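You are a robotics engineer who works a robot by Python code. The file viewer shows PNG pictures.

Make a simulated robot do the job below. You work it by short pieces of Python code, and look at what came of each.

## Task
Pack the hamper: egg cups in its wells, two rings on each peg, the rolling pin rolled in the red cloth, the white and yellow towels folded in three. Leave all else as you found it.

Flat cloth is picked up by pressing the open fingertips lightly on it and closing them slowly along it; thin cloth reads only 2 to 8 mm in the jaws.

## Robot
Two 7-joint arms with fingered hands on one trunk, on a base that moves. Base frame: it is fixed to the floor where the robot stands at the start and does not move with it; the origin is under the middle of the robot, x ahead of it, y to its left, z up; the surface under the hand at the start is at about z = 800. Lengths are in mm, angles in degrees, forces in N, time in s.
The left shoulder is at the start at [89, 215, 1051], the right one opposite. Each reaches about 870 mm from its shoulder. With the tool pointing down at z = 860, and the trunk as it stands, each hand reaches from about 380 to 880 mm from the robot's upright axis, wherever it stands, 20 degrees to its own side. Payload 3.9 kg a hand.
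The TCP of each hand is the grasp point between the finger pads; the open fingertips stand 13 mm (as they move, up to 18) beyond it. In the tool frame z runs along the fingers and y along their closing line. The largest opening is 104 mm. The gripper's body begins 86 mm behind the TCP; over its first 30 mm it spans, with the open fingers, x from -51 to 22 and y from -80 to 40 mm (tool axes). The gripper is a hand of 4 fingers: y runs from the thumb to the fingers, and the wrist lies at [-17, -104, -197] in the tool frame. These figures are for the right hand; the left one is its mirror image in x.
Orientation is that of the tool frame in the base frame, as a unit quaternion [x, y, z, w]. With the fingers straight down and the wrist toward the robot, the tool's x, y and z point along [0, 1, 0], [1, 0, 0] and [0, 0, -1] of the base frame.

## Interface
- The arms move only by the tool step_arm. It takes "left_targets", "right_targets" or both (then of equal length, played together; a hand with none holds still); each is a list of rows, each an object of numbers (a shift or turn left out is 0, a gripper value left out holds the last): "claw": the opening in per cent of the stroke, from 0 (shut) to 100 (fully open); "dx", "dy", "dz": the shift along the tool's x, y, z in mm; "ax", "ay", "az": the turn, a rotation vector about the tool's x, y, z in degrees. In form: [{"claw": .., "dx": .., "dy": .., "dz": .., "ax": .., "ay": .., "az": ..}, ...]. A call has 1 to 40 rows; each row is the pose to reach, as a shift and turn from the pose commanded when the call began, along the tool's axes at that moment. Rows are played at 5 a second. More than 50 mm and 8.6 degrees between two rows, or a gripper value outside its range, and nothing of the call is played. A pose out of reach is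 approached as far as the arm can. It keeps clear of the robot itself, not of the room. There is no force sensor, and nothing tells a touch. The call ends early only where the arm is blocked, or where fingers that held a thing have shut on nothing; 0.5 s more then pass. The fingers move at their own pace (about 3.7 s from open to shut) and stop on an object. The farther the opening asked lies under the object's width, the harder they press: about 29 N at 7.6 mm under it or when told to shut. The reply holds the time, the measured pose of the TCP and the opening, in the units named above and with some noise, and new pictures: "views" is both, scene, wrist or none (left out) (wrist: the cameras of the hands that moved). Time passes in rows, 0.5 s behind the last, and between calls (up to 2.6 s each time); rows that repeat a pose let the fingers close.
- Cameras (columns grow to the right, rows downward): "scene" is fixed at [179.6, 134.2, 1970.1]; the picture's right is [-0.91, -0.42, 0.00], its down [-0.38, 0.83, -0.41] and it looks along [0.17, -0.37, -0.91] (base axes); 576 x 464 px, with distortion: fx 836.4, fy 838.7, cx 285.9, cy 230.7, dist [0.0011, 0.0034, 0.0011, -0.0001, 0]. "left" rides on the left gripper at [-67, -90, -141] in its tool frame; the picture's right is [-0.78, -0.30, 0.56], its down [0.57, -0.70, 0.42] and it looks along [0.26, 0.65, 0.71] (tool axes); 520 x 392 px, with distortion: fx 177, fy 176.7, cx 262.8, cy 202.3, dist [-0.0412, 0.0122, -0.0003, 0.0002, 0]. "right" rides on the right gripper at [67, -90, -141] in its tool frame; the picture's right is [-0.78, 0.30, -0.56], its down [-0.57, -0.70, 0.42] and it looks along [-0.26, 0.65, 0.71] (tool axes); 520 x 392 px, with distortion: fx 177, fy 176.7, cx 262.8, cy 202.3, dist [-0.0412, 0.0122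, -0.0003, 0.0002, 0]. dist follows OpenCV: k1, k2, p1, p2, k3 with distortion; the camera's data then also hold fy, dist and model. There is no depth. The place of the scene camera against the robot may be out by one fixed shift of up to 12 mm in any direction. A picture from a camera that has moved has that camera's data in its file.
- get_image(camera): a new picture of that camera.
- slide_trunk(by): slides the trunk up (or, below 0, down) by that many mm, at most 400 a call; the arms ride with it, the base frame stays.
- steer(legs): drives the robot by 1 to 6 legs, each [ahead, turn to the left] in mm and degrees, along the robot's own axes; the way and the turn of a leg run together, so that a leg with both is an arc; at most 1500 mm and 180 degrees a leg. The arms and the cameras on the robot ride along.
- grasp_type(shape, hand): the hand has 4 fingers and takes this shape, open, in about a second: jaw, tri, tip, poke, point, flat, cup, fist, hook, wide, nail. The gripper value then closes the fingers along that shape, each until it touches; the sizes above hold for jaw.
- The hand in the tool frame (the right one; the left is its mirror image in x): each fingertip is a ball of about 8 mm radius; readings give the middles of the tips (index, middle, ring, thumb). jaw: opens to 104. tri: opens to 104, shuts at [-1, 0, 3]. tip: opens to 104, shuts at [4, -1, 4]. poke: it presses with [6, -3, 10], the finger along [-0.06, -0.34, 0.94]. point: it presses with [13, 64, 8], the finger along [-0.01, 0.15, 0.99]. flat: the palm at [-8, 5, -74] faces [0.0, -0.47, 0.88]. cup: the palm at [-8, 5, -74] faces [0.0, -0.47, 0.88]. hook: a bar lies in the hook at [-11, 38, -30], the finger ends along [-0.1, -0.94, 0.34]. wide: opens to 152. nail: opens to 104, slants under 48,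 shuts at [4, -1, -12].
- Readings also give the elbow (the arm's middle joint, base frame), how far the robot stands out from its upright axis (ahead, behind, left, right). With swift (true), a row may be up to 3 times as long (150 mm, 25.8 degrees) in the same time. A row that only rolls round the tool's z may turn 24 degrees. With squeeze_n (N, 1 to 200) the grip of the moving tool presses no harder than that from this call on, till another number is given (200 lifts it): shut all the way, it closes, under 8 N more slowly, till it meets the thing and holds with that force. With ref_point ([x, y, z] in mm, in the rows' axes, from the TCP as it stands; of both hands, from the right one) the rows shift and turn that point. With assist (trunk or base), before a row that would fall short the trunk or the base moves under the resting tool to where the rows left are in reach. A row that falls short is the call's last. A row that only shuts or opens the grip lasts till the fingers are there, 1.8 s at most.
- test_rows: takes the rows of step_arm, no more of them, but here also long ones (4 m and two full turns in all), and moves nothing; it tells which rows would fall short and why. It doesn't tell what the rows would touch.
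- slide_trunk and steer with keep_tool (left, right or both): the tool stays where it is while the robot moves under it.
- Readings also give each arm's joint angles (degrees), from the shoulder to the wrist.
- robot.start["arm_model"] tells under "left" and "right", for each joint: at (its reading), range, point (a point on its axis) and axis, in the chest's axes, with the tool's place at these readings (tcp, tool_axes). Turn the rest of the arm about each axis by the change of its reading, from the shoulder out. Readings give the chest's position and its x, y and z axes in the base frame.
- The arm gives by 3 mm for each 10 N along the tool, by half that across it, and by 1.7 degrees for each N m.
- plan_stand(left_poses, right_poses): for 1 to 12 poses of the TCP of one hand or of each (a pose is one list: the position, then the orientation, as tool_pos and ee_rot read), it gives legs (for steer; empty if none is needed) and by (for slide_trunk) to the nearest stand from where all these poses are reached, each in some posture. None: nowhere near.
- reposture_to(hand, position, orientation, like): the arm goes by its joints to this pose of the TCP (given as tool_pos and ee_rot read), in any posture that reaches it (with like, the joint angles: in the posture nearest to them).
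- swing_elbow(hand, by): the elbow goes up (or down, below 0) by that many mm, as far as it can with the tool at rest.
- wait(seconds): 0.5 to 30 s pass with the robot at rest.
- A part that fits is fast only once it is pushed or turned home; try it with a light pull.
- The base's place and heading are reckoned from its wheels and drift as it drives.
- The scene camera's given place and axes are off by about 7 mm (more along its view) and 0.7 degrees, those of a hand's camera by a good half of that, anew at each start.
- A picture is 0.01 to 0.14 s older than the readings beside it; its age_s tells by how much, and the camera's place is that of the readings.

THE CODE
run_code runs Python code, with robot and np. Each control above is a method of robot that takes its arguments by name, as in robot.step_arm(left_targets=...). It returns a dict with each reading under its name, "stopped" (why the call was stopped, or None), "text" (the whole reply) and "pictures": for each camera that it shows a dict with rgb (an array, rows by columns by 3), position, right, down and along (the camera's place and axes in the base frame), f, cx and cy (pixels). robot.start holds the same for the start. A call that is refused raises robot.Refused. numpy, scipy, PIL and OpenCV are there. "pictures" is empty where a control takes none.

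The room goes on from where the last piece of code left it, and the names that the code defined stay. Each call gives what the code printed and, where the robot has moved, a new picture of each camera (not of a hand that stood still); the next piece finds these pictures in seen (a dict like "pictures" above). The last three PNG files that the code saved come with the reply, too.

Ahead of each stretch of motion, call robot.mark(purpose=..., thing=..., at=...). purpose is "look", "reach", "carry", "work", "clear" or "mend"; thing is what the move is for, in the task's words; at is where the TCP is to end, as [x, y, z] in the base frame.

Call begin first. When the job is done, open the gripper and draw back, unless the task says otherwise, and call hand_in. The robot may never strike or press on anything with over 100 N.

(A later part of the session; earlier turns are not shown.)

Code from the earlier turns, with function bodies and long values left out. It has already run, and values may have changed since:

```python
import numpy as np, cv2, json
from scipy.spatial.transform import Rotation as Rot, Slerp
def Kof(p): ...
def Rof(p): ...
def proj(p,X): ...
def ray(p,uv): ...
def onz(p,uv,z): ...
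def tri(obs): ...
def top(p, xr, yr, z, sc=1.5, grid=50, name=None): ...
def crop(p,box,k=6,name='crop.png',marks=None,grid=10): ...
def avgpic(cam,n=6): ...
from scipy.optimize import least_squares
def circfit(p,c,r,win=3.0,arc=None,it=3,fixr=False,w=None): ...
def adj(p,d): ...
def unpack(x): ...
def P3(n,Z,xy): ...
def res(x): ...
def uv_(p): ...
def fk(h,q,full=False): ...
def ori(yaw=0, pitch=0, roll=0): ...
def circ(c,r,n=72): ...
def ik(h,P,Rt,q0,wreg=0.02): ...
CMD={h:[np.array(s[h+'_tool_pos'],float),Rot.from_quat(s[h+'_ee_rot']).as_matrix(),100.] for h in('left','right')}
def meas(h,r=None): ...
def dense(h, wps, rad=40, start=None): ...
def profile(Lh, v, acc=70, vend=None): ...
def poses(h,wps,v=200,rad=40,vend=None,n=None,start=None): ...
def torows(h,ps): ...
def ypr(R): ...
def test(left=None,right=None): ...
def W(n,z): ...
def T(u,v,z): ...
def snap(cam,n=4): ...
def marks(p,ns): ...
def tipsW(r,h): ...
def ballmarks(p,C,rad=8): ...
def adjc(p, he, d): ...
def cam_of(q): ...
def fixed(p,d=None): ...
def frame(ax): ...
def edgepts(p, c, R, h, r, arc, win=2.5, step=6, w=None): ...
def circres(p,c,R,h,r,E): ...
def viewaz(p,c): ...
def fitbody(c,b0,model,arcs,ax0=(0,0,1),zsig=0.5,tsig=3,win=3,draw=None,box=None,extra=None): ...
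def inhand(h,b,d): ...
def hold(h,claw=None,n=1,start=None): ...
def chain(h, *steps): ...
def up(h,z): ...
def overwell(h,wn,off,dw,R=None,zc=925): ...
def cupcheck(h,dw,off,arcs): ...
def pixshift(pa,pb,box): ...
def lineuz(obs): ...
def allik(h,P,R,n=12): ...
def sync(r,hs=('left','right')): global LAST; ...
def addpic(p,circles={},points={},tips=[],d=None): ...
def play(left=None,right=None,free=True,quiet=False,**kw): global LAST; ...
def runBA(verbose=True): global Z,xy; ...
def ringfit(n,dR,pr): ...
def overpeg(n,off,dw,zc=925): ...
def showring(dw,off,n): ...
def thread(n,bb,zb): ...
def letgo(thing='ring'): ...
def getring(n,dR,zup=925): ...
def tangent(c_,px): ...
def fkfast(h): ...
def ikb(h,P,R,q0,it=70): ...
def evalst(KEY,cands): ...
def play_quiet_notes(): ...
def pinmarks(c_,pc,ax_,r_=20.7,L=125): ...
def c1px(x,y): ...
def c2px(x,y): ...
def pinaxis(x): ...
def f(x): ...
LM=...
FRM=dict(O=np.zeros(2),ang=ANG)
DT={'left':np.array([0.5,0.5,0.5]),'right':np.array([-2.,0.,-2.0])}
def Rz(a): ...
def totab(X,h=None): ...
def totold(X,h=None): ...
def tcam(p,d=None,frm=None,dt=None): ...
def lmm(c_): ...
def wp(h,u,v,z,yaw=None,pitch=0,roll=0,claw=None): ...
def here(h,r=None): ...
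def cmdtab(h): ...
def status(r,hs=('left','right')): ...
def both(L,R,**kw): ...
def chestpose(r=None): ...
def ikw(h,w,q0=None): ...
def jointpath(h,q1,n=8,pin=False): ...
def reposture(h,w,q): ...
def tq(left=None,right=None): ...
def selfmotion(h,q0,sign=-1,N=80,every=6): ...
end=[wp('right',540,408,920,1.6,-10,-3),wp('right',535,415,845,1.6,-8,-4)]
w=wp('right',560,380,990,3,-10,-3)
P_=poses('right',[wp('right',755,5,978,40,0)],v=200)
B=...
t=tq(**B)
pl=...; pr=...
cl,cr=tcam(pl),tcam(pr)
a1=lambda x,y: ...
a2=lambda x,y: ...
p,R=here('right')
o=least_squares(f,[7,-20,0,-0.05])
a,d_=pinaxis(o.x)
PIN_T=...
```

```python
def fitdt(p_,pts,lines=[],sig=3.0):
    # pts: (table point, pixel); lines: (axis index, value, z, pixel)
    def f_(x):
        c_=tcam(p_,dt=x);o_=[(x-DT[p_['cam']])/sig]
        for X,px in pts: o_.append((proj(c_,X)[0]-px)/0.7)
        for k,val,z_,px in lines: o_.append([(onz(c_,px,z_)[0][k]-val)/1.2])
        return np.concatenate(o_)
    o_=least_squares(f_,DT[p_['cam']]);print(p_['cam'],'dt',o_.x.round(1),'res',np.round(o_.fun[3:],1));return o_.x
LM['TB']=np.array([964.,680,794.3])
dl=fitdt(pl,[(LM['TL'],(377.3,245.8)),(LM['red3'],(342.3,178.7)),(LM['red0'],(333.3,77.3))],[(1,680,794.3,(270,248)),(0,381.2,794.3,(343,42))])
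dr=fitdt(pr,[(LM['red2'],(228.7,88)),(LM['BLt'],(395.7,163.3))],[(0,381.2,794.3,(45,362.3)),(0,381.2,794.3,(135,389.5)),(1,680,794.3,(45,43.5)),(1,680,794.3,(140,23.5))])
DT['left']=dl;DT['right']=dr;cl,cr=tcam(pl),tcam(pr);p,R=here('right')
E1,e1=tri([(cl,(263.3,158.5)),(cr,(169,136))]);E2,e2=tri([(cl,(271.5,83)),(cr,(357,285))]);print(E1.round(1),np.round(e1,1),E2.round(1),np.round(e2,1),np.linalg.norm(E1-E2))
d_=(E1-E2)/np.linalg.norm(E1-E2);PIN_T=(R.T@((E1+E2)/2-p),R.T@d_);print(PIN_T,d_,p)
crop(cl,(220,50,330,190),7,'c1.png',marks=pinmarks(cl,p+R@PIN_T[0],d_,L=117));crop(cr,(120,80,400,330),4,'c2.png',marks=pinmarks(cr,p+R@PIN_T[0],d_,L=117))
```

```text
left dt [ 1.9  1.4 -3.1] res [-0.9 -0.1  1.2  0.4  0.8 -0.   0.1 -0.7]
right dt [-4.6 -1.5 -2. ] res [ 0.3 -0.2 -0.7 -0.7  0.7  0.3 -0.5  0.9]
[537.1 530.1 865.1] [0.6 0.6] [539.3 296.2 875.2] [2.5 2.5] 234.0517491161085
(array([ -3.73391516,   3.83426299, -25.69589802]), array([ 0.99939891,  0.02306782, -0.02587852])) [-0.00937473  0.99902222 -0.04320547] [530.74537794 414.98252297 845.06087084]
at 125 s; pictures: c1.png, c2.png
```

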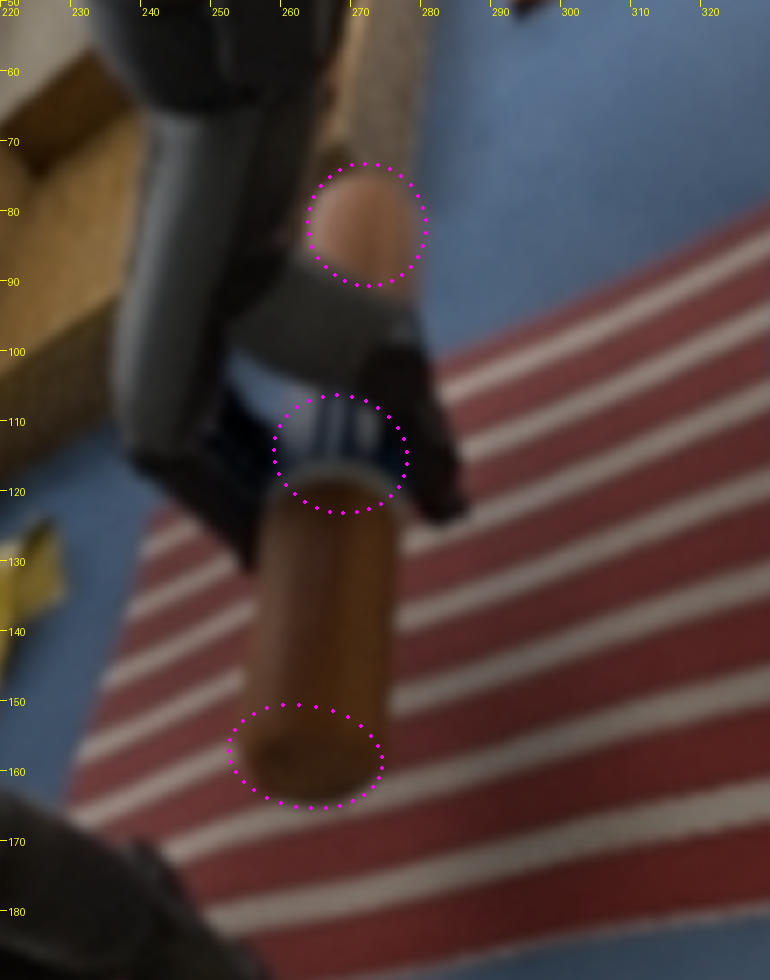

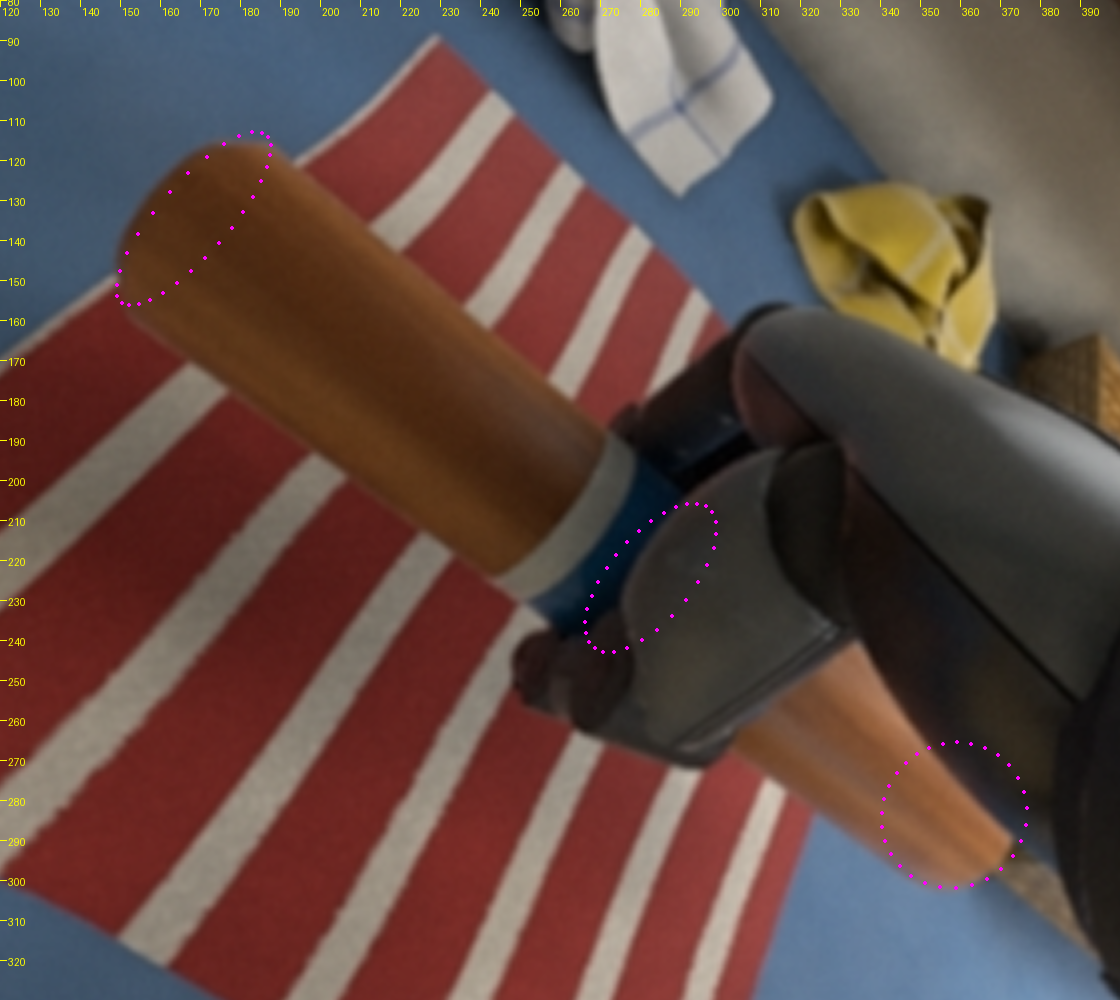

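```python
Rt=ori(1.0,-4,-1.3);print(Rt@PIN_T[1]);tc=np.array([544,408,0])-Rt@PIN_T[0];tc[2]=812
w=wp('right',*tc,1.0,-4,-1.3)
P_=chain('right',('go',[w],dict(v=70,vend=40)));print(tq(right=P_))
robot.mark(purpose='carry',thing='rolling pin',at=w[0].tolist())
CMD['right'][2]=0
P_=[(a,b,0) for a,b,c in P_]+[(w[0],w[1],c) for c in(16,20,24,28,32,36,40,44,48,52)]
r=play(right=P_,free=False);print(r['right_fingertips'])
pl=snap('left');pr=snap('right');cl,cr=tcam(pl),tcam(pr)
pc=np.array([544,408,816.3]);ay=np.array([0,1.,0])
crop(cl,(220,50,350,200),6,'c1.png',marks=pinmarks(cl,pc,ay,L=117));crop(cr,(80,60,400,392),4,'c2.png',marks=pinmarks(cr,pc,ay,L=117))
```

```text
[0.00578351 0.99998203 0.00158125]
every row is in reach
NOTE ["right joints allow a turn about the tool's z of: [60.0, -100.0]"]
right t 129.3 uvz [538.  411.6 814.8] ypr [ 1.3 -3.7 -1.1] err [-0.3  0.6  2.8] rot 0.4 open 56.6 q [56, 23, -85, 101, 29, -98, 121] elbow [563, 70, 1070]
[[9.6, 37.2, 4.7], [-10.3, 35.2, 3.4], [-32.2, 35.0, -0.2], [0.5, -36.7, 3.9]]
at 129 s; pictures: scene, right, c1.png, c2.png
```

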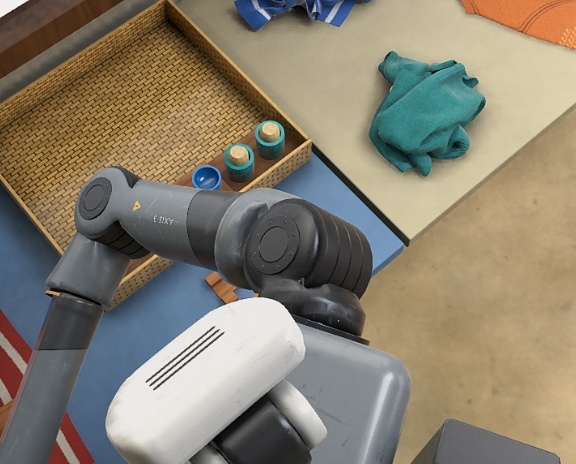

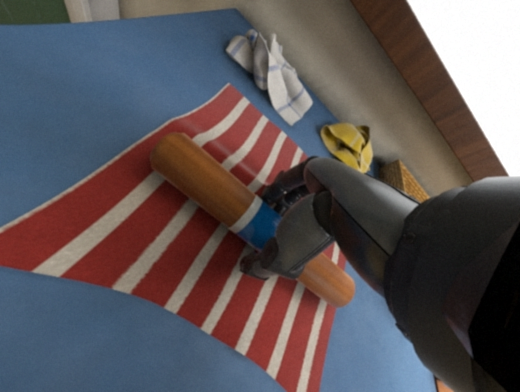

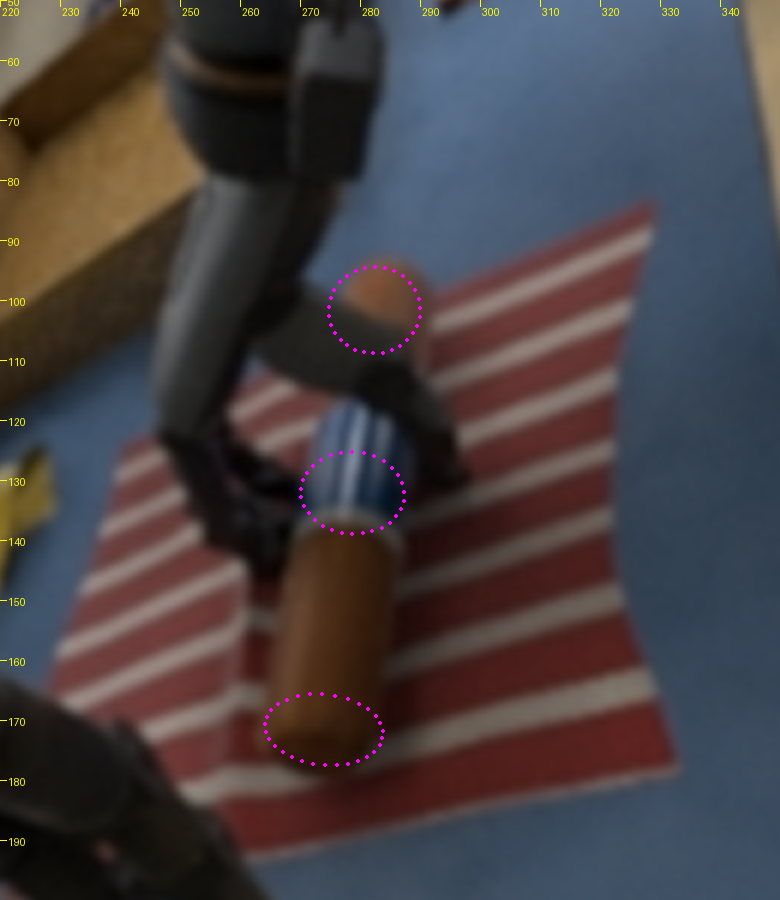

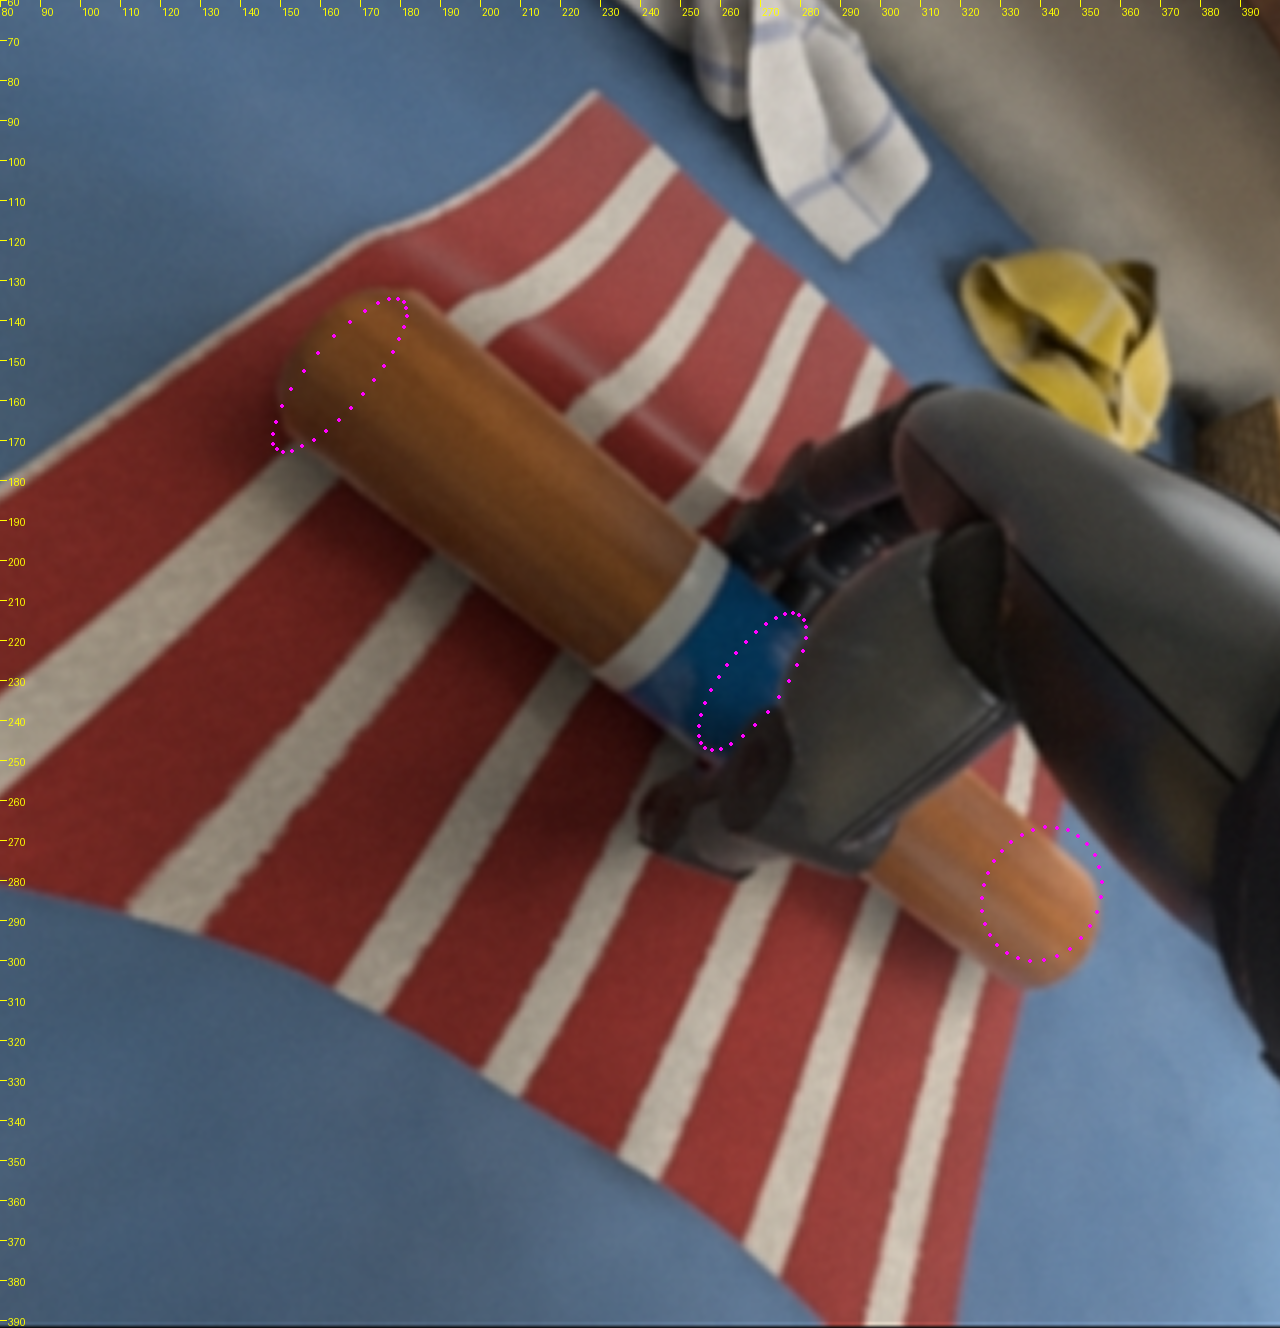

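```python
r=robot.grasp_type(shape='jaw',hand='left');LAST=r;CMD['left'][2]=100
u0,v0,z0=cmdtab('right')
Rw=[wp('right',u0,v0,875,1,-4,-1.3,claw=54),wp('right',470,325,885,12,claw=35),wp('right',455,305,850,15,claw=26)]
Lw=[wp('left',465,660,925,-50,claw=70),wp('left',455,560,890,-25,claw=40),wp('left',450,515,850,-15,claw=26)]
n=17;B=dict(left=poses('left',Lw,n=n,v=130,rad=30),right=poses('right',Rw,n=n,v=130,rad=25))
print(min(np.linalg.norm(a[0]-b[0]) for a,b in zip(B['left'],B['right'])))
t=tq(**B);print(t)
robot.mark(purpose='reach',thing='red cloth',at=Rw[-1][0].tolist())
if 'every row' in t:
    r=play(**B);pl=snap('left');pr=snap('right');cl,cr=tcam(pl),tcam(pr)
    top(cl,(360,780),(200,640),796,2.2,name='c1.png');top(cr,(360,780),(200,640),796,2.2,name='c2.png');print(r['left_fingertips'],r['right_fingertips'])
```

```text
207.42065165398853
every row is in reach
NOTE ["left joints allow a turn about the tool's z of: [210.0, -60.0]", "right joints allow a turn about the tool's z of: [40.0, -230.0]"]
left t 134.3 uvz [450.5 514.6 849.6] ypr [-15.   -0.2   0.1] err [ 0.5 -0.4 -0.4] rot 0.2 open 27.7 q [8, 68, -37, 131, 47, -48, 12] elbow [9, 615, 1092]
right t 134.3 uvz [455.3 305.8 850.5] ypr [14.7  0.1  0.2] err [0.3 0.8 0.5] rot 0.4 open 28.1 q [53, 38, -97, 133, 14, -105, 124] elbow [582, -7, 1078]
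[[-8.5, 20.7, 3.0], [10.6, 22.3, 3.9], [31.7, 22.3, -0.6], [0.0, -22.1, 3.0]] [[8.6, 21.5, 3.7], [-10.8, 21.5, 4.4], [-30.8, 22.3, 0.1], [-0.4, -22.3, 2.8]]
at 134 s; pictures: scene, right, left, c1.png, c2.png
```

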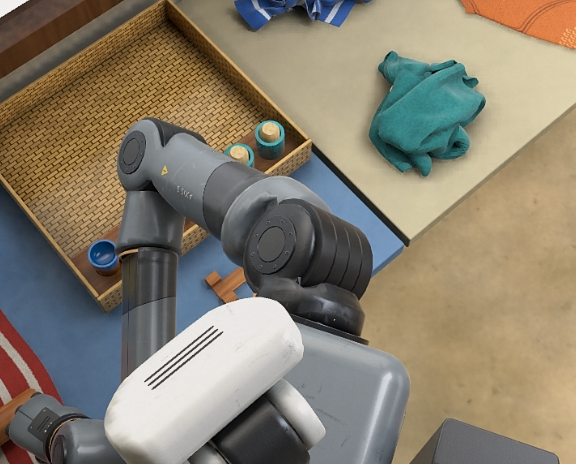

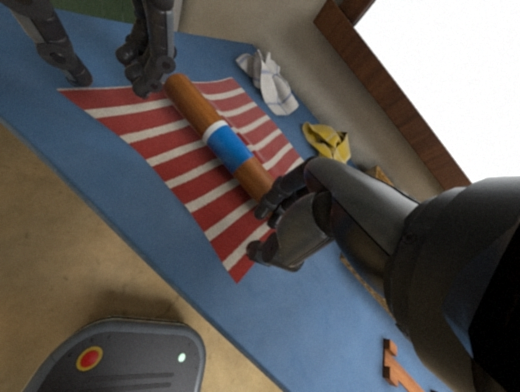

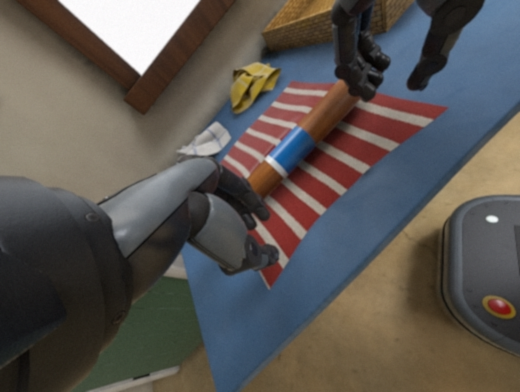

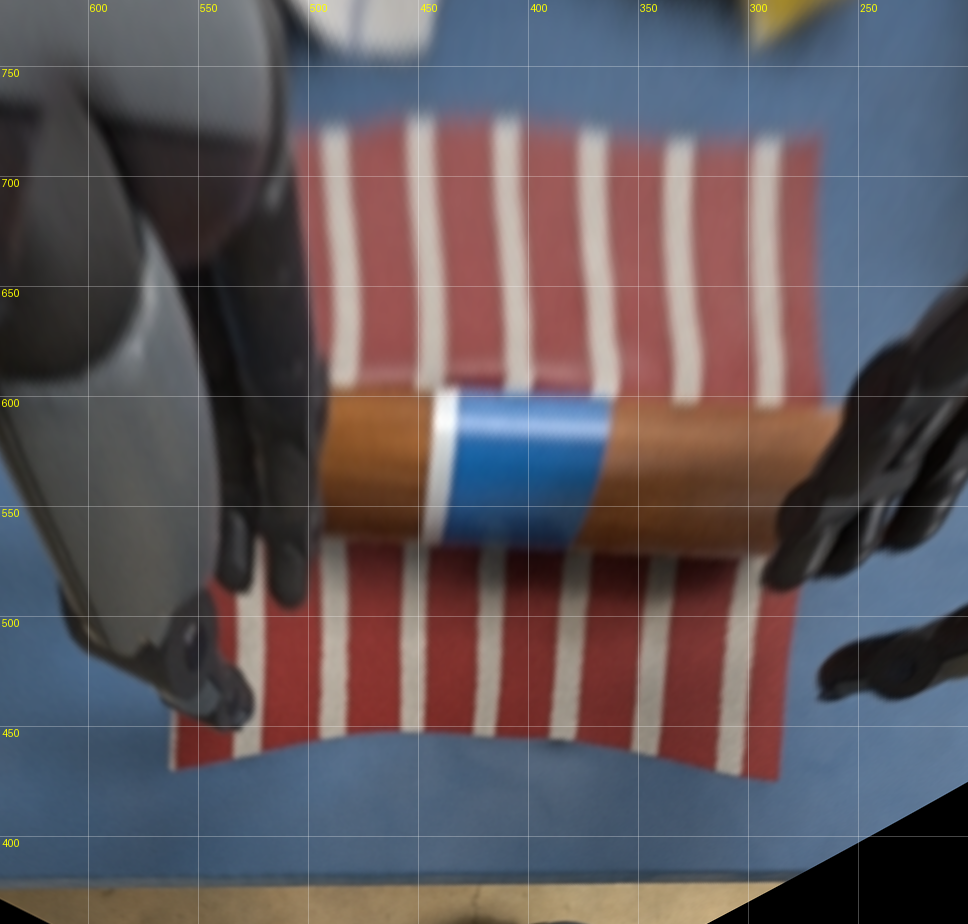

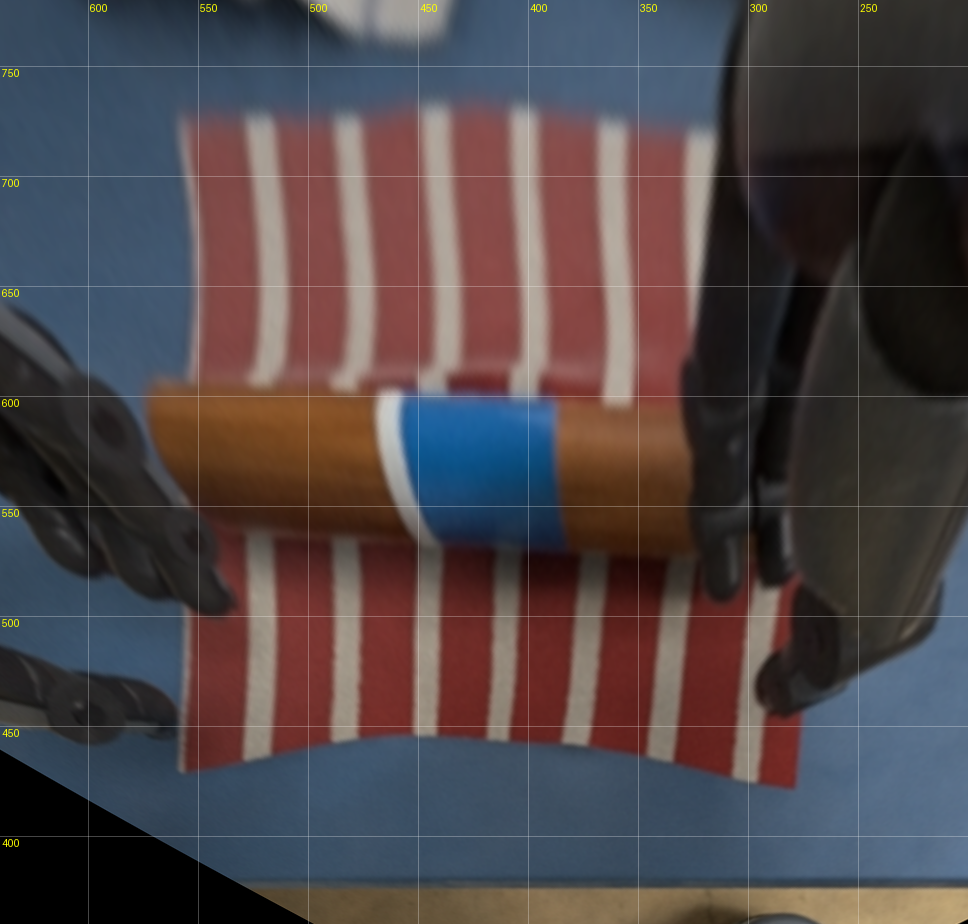

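```python
DT['left']=np.array([1.,-3.,-2.5]);DT['right']=np.array([-4.,0.,-2.5])
def zt(h,z): return z+DT[h][2]
robot.mark(purpose='reach',thing='red cloth',at=wp('right',441,318,810)[0].tolist())
B=both([wp('left',450,516,825,-15),wp('left',450,516,809.5)],[wp('right',441,318,825,15),wp('right',441,318,809.5)],v=60,rad=8,vend=30)
print(tq(**B));r=play(**B,free=False,squeeze_n=200);print(r['left_fingertips'],r['right_fingertips'])
pl=snap('left');pr=snap('right')
crop(pl,(200,130,350,300),6,'c1.png');crop(pr,(170,130,320,300),6,'c2.png')
```

```text
every row is in reach
NOTE ["left joints allow a turn about the tool's z of: [210.0, -60.0]", "right joints allow a turn about the tool's z of: [40.0, -250.0]"]
left t 135.9 uvz [449.4 515.4 809.4] ypr [-15.1  -0.3  -0. ] err [-0.6 -0.6 -0.1] rot 0.3 open 27.7 q [7, 64, -40, 125, 44, -45, 9] elbow [11, 606, 1074]
right t 135.9 uvz [440.8 318.1 810.4] ypr [14.7  0.3  0.2] err [-0.2  0.1  0.9] rot 0.5 open 27.7 q [51, 33, -101, 126, 12, -103, 127] elbow [569, 11, 1060]
[[-8.5, 20.7, 3.0], [10.6, 20.7, 4.0], [31.7, 22.3, -0.6], [0.0, -22.1, 3.0]] [[8.6, 21.5, 3.7], [-10.8, 21.5, 4.4], [-30.8, 22.3, 0.1], [-0.4, -22.3, 2.8]]
at 136 s; pictures: scene, right, left, c1.png, c2.png
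```

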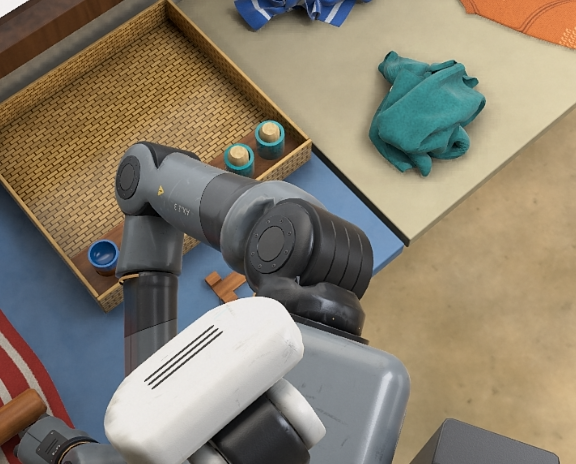

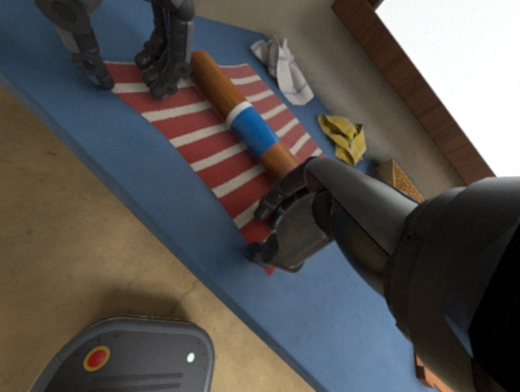

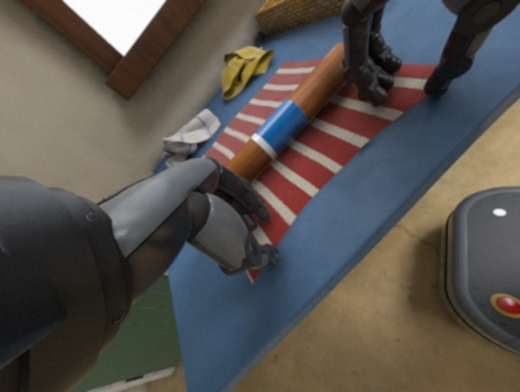

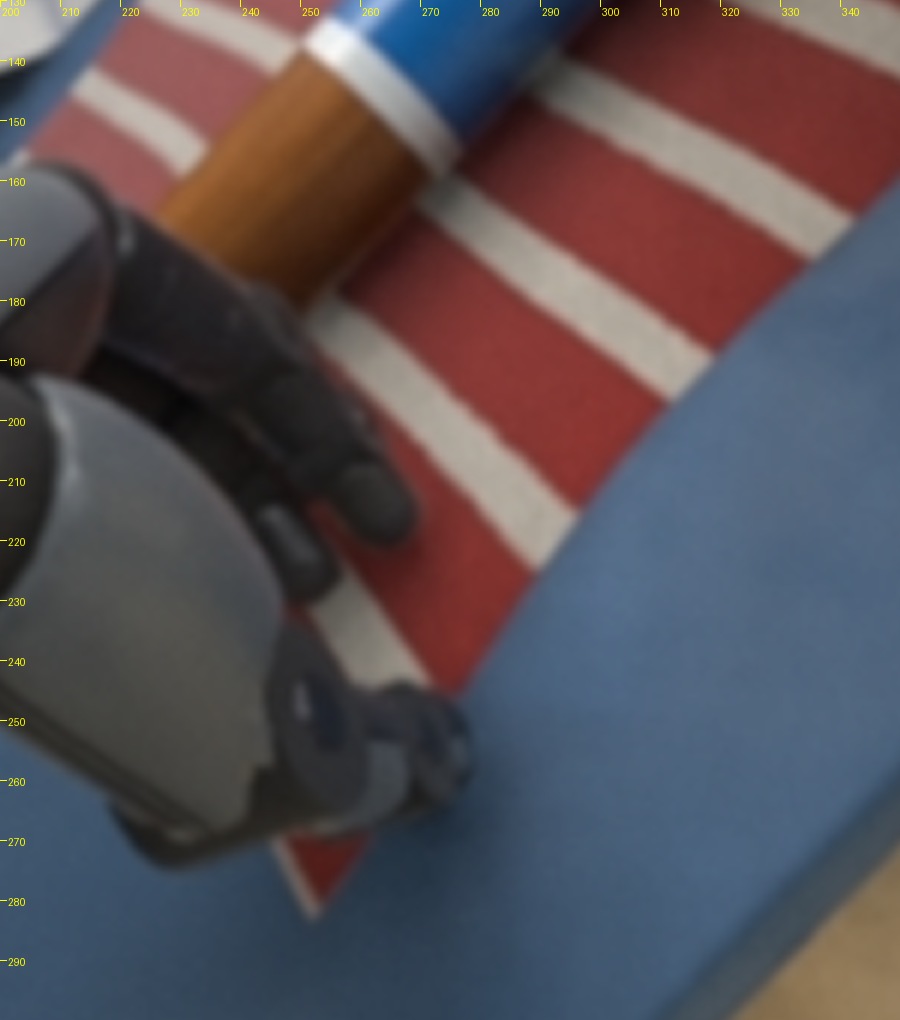

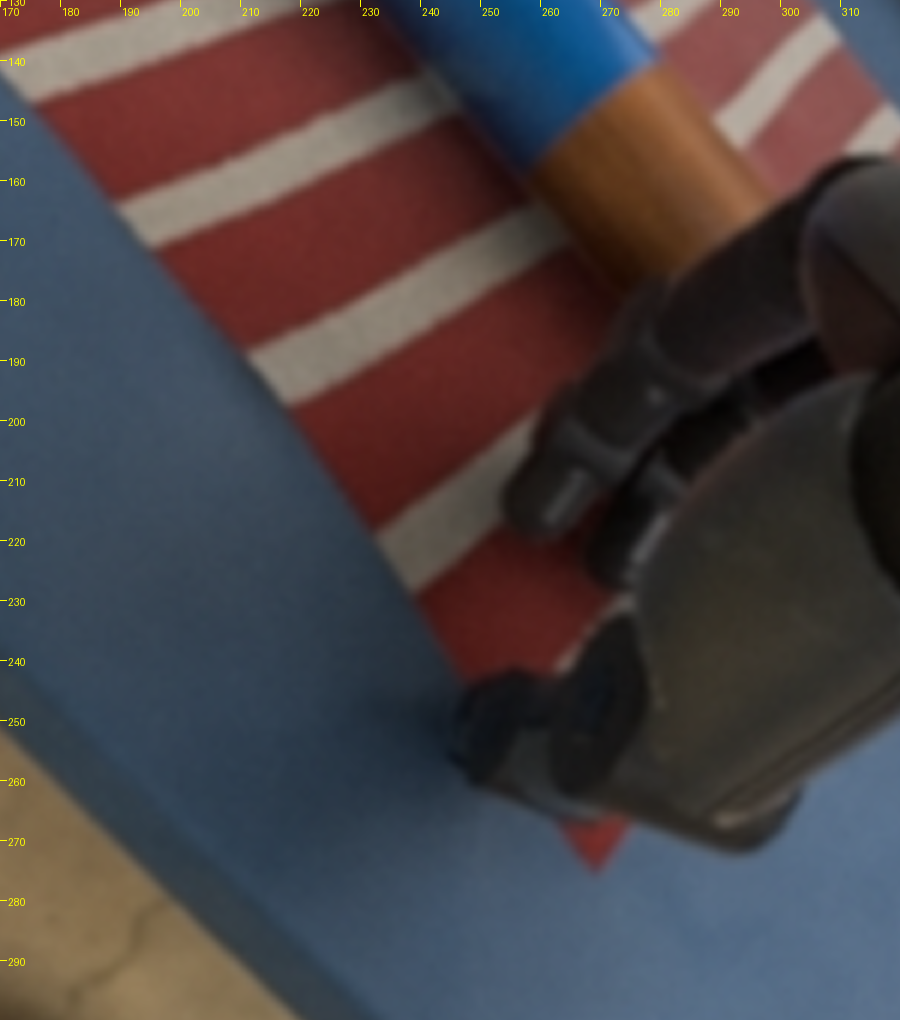

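```python
def shift(h,du=0,dv=0,dz=0,claw=None,start=None):
    p,R,c=start or CMD[h];return (p+Rz(FRM['ang'])@np.array([du,dv,dz]),R.copy(),c if claw is None else claw)
robot.mark(purpose='work',thing='red cloth',at=shift('right',dz=-2)[0].tolist())
r=play(left=[shift('left',dz=-3.5)],right=[shift('right',dz=-2)],free=False)
eL=meas('left')[0][2]-CMD['left'][0][2];eR=meas('right')[0][2]-CMD['right'][0][2]
dl_=-max(0,2.0-eL) if eL>0.6 else -3;dr_=-max(0,2.0-eR)
print(dl_,dr_)
r=play(left=[shift('left',dz=dl_,claw=c) for c in(26,22,18,14,10,6,2,0,0)],right=[shift('right',dz=dr_,claw=c) for c in(26,22,18,14,10,6,2,0,0)],free=False);print(r['left_fingertips'],r['right_fingertips'])
pl=snap('left');pr=snap('right')
crop(pl,(200,10,470,300),4,'c1.png');crop(pr,(50,10,320,300),4,'c2.png')
```

```text
NOTE ["left joints allow a turn about the tool's z of: [210.0, -60.0]", "right joints allow a turn about the tool's z of: [40.0, -260.0]"]
left t 136.5 uvz [449.4 515.2 807.1] ypr [-15.1  -0.2   0.1] err [-0.6 -0.8  1.1] rot 0.2 open 27.7 q [7, 64, -41, 125, 44, -44, 9] elbow [11, 605, 1073]
right t 136.5 uvz [440.6 318.  810.3] ypr [14.7  0.2  0.1] err [-0.4 -0.   2.8] rot 0.4 open 28.1 q [51, 33, -101, 126, 12, -103, 127] elbow [569, 11, 1060]
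-0.8999999999998636 0
NOTE ["left joints allow a turn about the tool's z of: [210.0, -60.0]", "right joints allow a turn about the tool's z of: [40.0, -260.0]"]
left t 140.2 uvz [449.5 515.4 806.7] ypr [-15.1  -0.1   0. ] err [-0.5 -0.6  1.6] rot 0.1 open 0.0 q [7, 64, -41, 125, 44, -44, 9] elbow [11, 605, 1073]
right t 140.2 uvz [439.9 318.4 810.4] ypr [14.9 -0.   0.2] err [-1.1  0.4  2.9] rot 0.2 open 0.0 q [51, 33, -101, 126, 12, -103, 127] elbow [569, 11, 1060]
[[-7.2, 6.2, 3.1], [10.8, 6.2, 2.3], [30.7, 1.3, 1.5], [1.5, 0.2, 0.7]] [[7.0, 3.0, 3.3], [-10.9, 2.3, 4.2], [-29.6, -0.4, 0.3], [-1.1, -2.9, 3.7]]
at 140 s; pictures: scene, right, left, c1.png, c2.png
```

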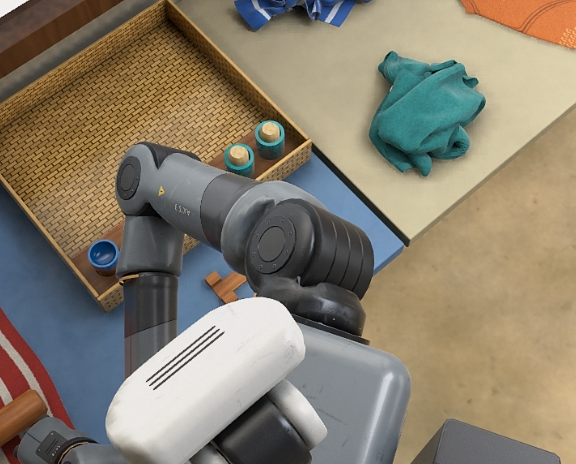

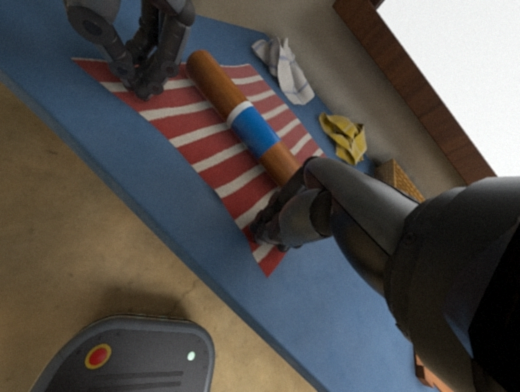

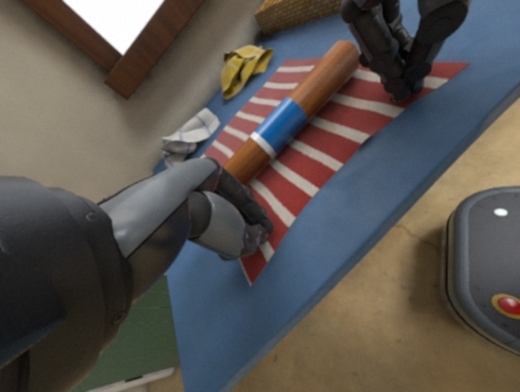

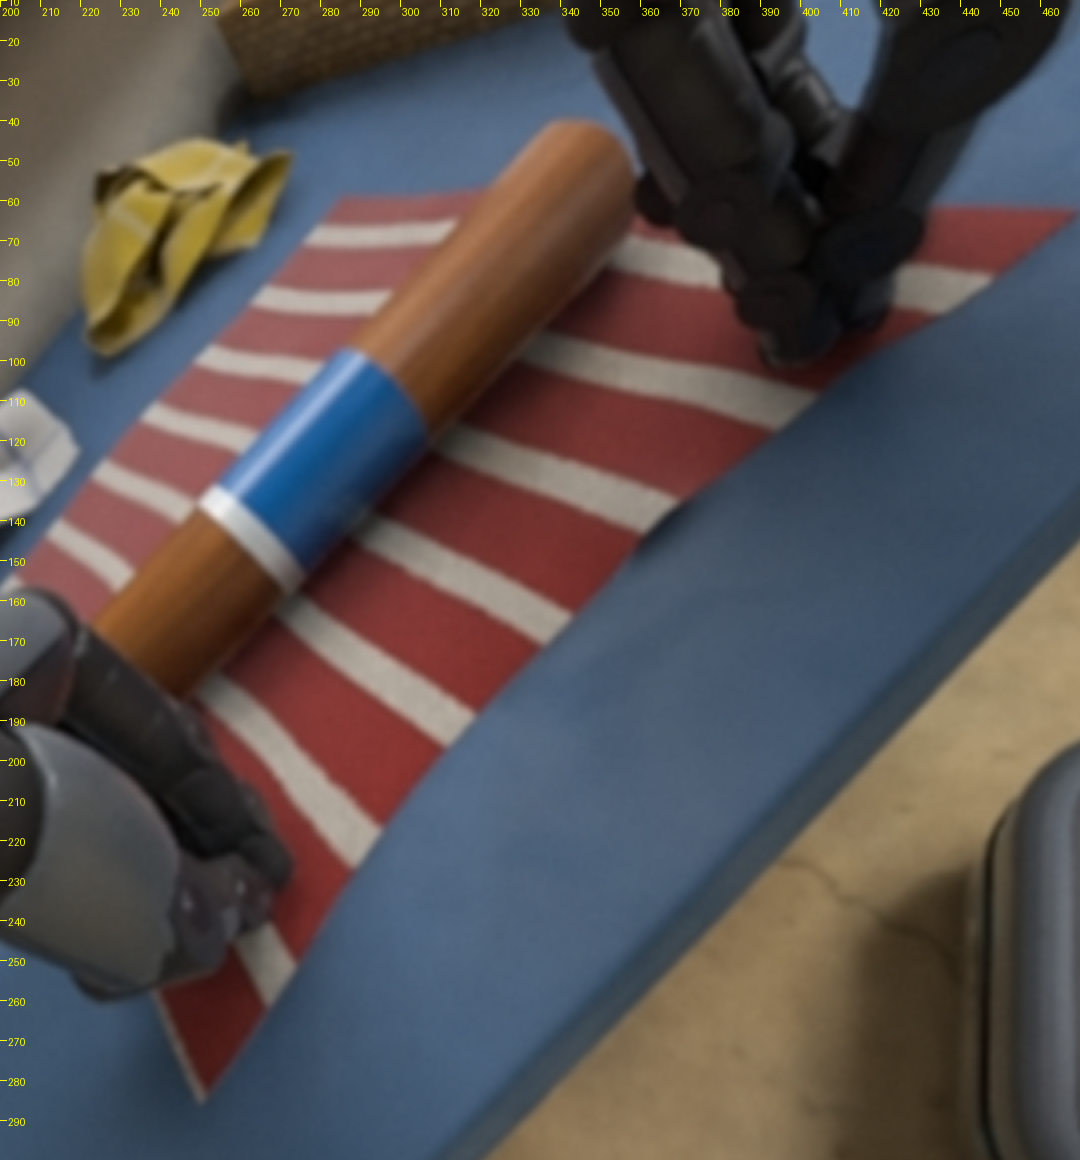

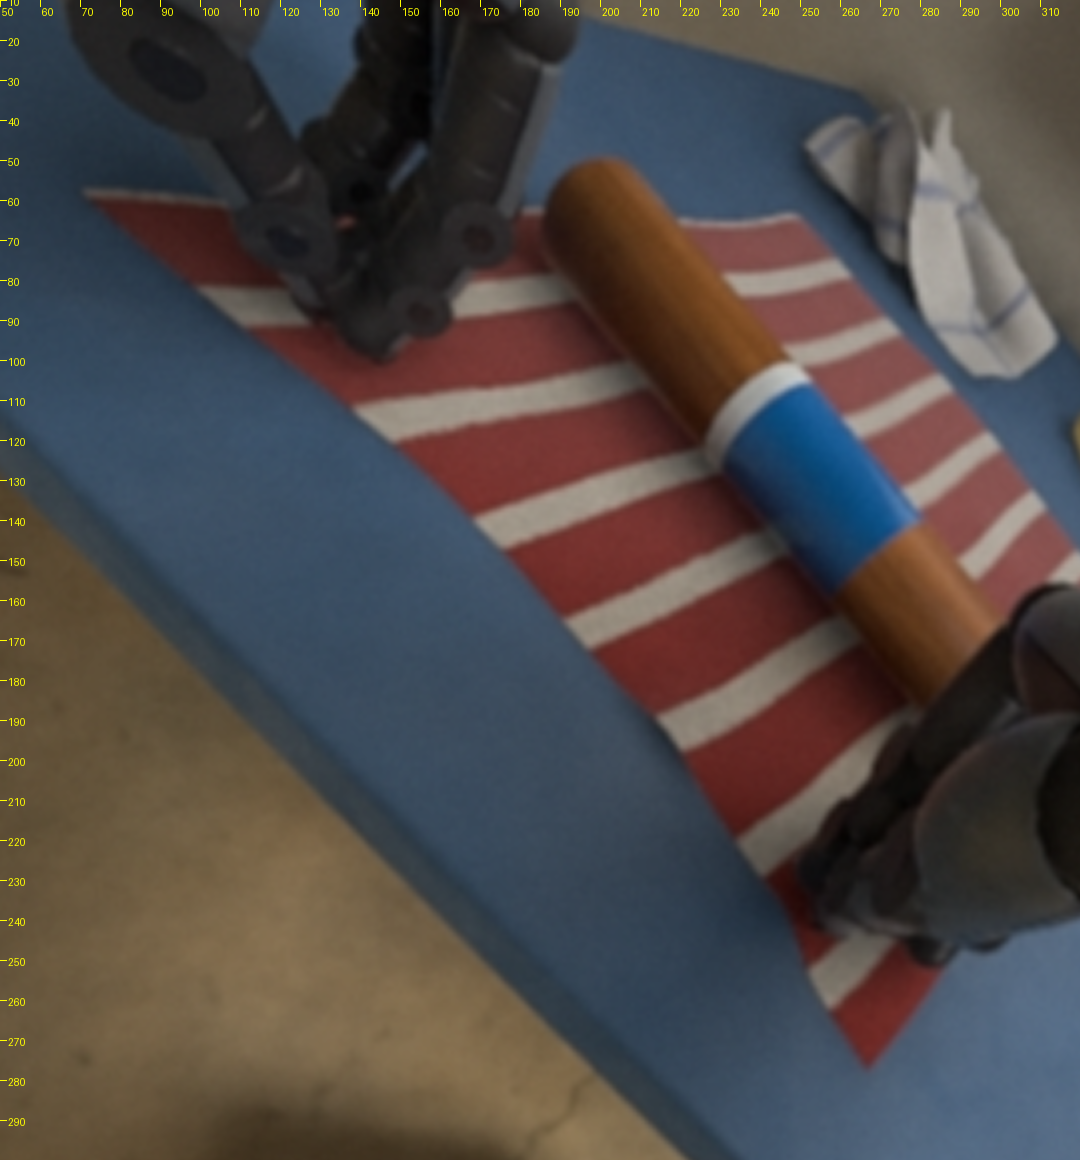

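```python
robot.mark(purpose='mend',thing='red cloth',at=wp('right',464,318,807)[0].tolist())
ZC={'left':807.0,'right':810.3}
def lift_open(h,u,v,yaw,claw,press=2.5):
    u0,v0,z0=cmdtab(h)
    return chain(h,('go',[wp(h,u0,v0,ZC[h]+12,claw=0)],dict(n=2)),('go',[wp(h,u,v,ZC[h]+14,yaw,claw=claw)],dict(n=3)),('claw',claw,1),('go',[wp(h,u,v,ZC[h]-press)],dict(n=4)))
B=dict(left=lift_open('left',475,516,-8,45),right=lift_open('right',464,318,8,45));print(tq(**B))
r=play(**B,free=False);print(r['left_fingertips'],r['right_fingertips'])
pl=snap('left');pr=snap('right')
crop(pl,(200,10,470,300),4,'c1.png');crop(pr,(50,10,320,300),4,'c2.png')
```

```text
every row is in reach
NOTE ["left joints allow a turn about the tool's z of: [210.0, -40.0]", "right joints allow a turn about the tool's z of: [40.0, -270.0]"]
left t 142.8 uvz [475.2 515.7 806.6] ypr [-8.3  0.3 -0.2] err [ 0.2 -0.3  2.1] rot 0.5 open 45.6 q [8, 58, -41, 122, 37, -48, 17] elbow [28, 595, 1048]
right t 142.8 uvz [463.8 318.1 810.3] ypr [7.9 0.3 0.2] err [-0.2  0.1  2.5] rot 0.4 open 46.4 q [50, 33, -97, 124, 14, -105, 129] elbow [569, 6, 1058]
[[-10.0, 31.2, 4.4], [11.2, 31.2, 4.0], [31.6, 30.8, 0.3], [1.0, -32.0, 2.3]] [[8.3, 29.9, 4.1], [-11.3, 30.9, 3.3], [-32.0, 31.1, 0.2], [-0.2, -32.0, 2.7]]
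at 143 s; pictures: scene, right, left, c1.png, c2.png
```

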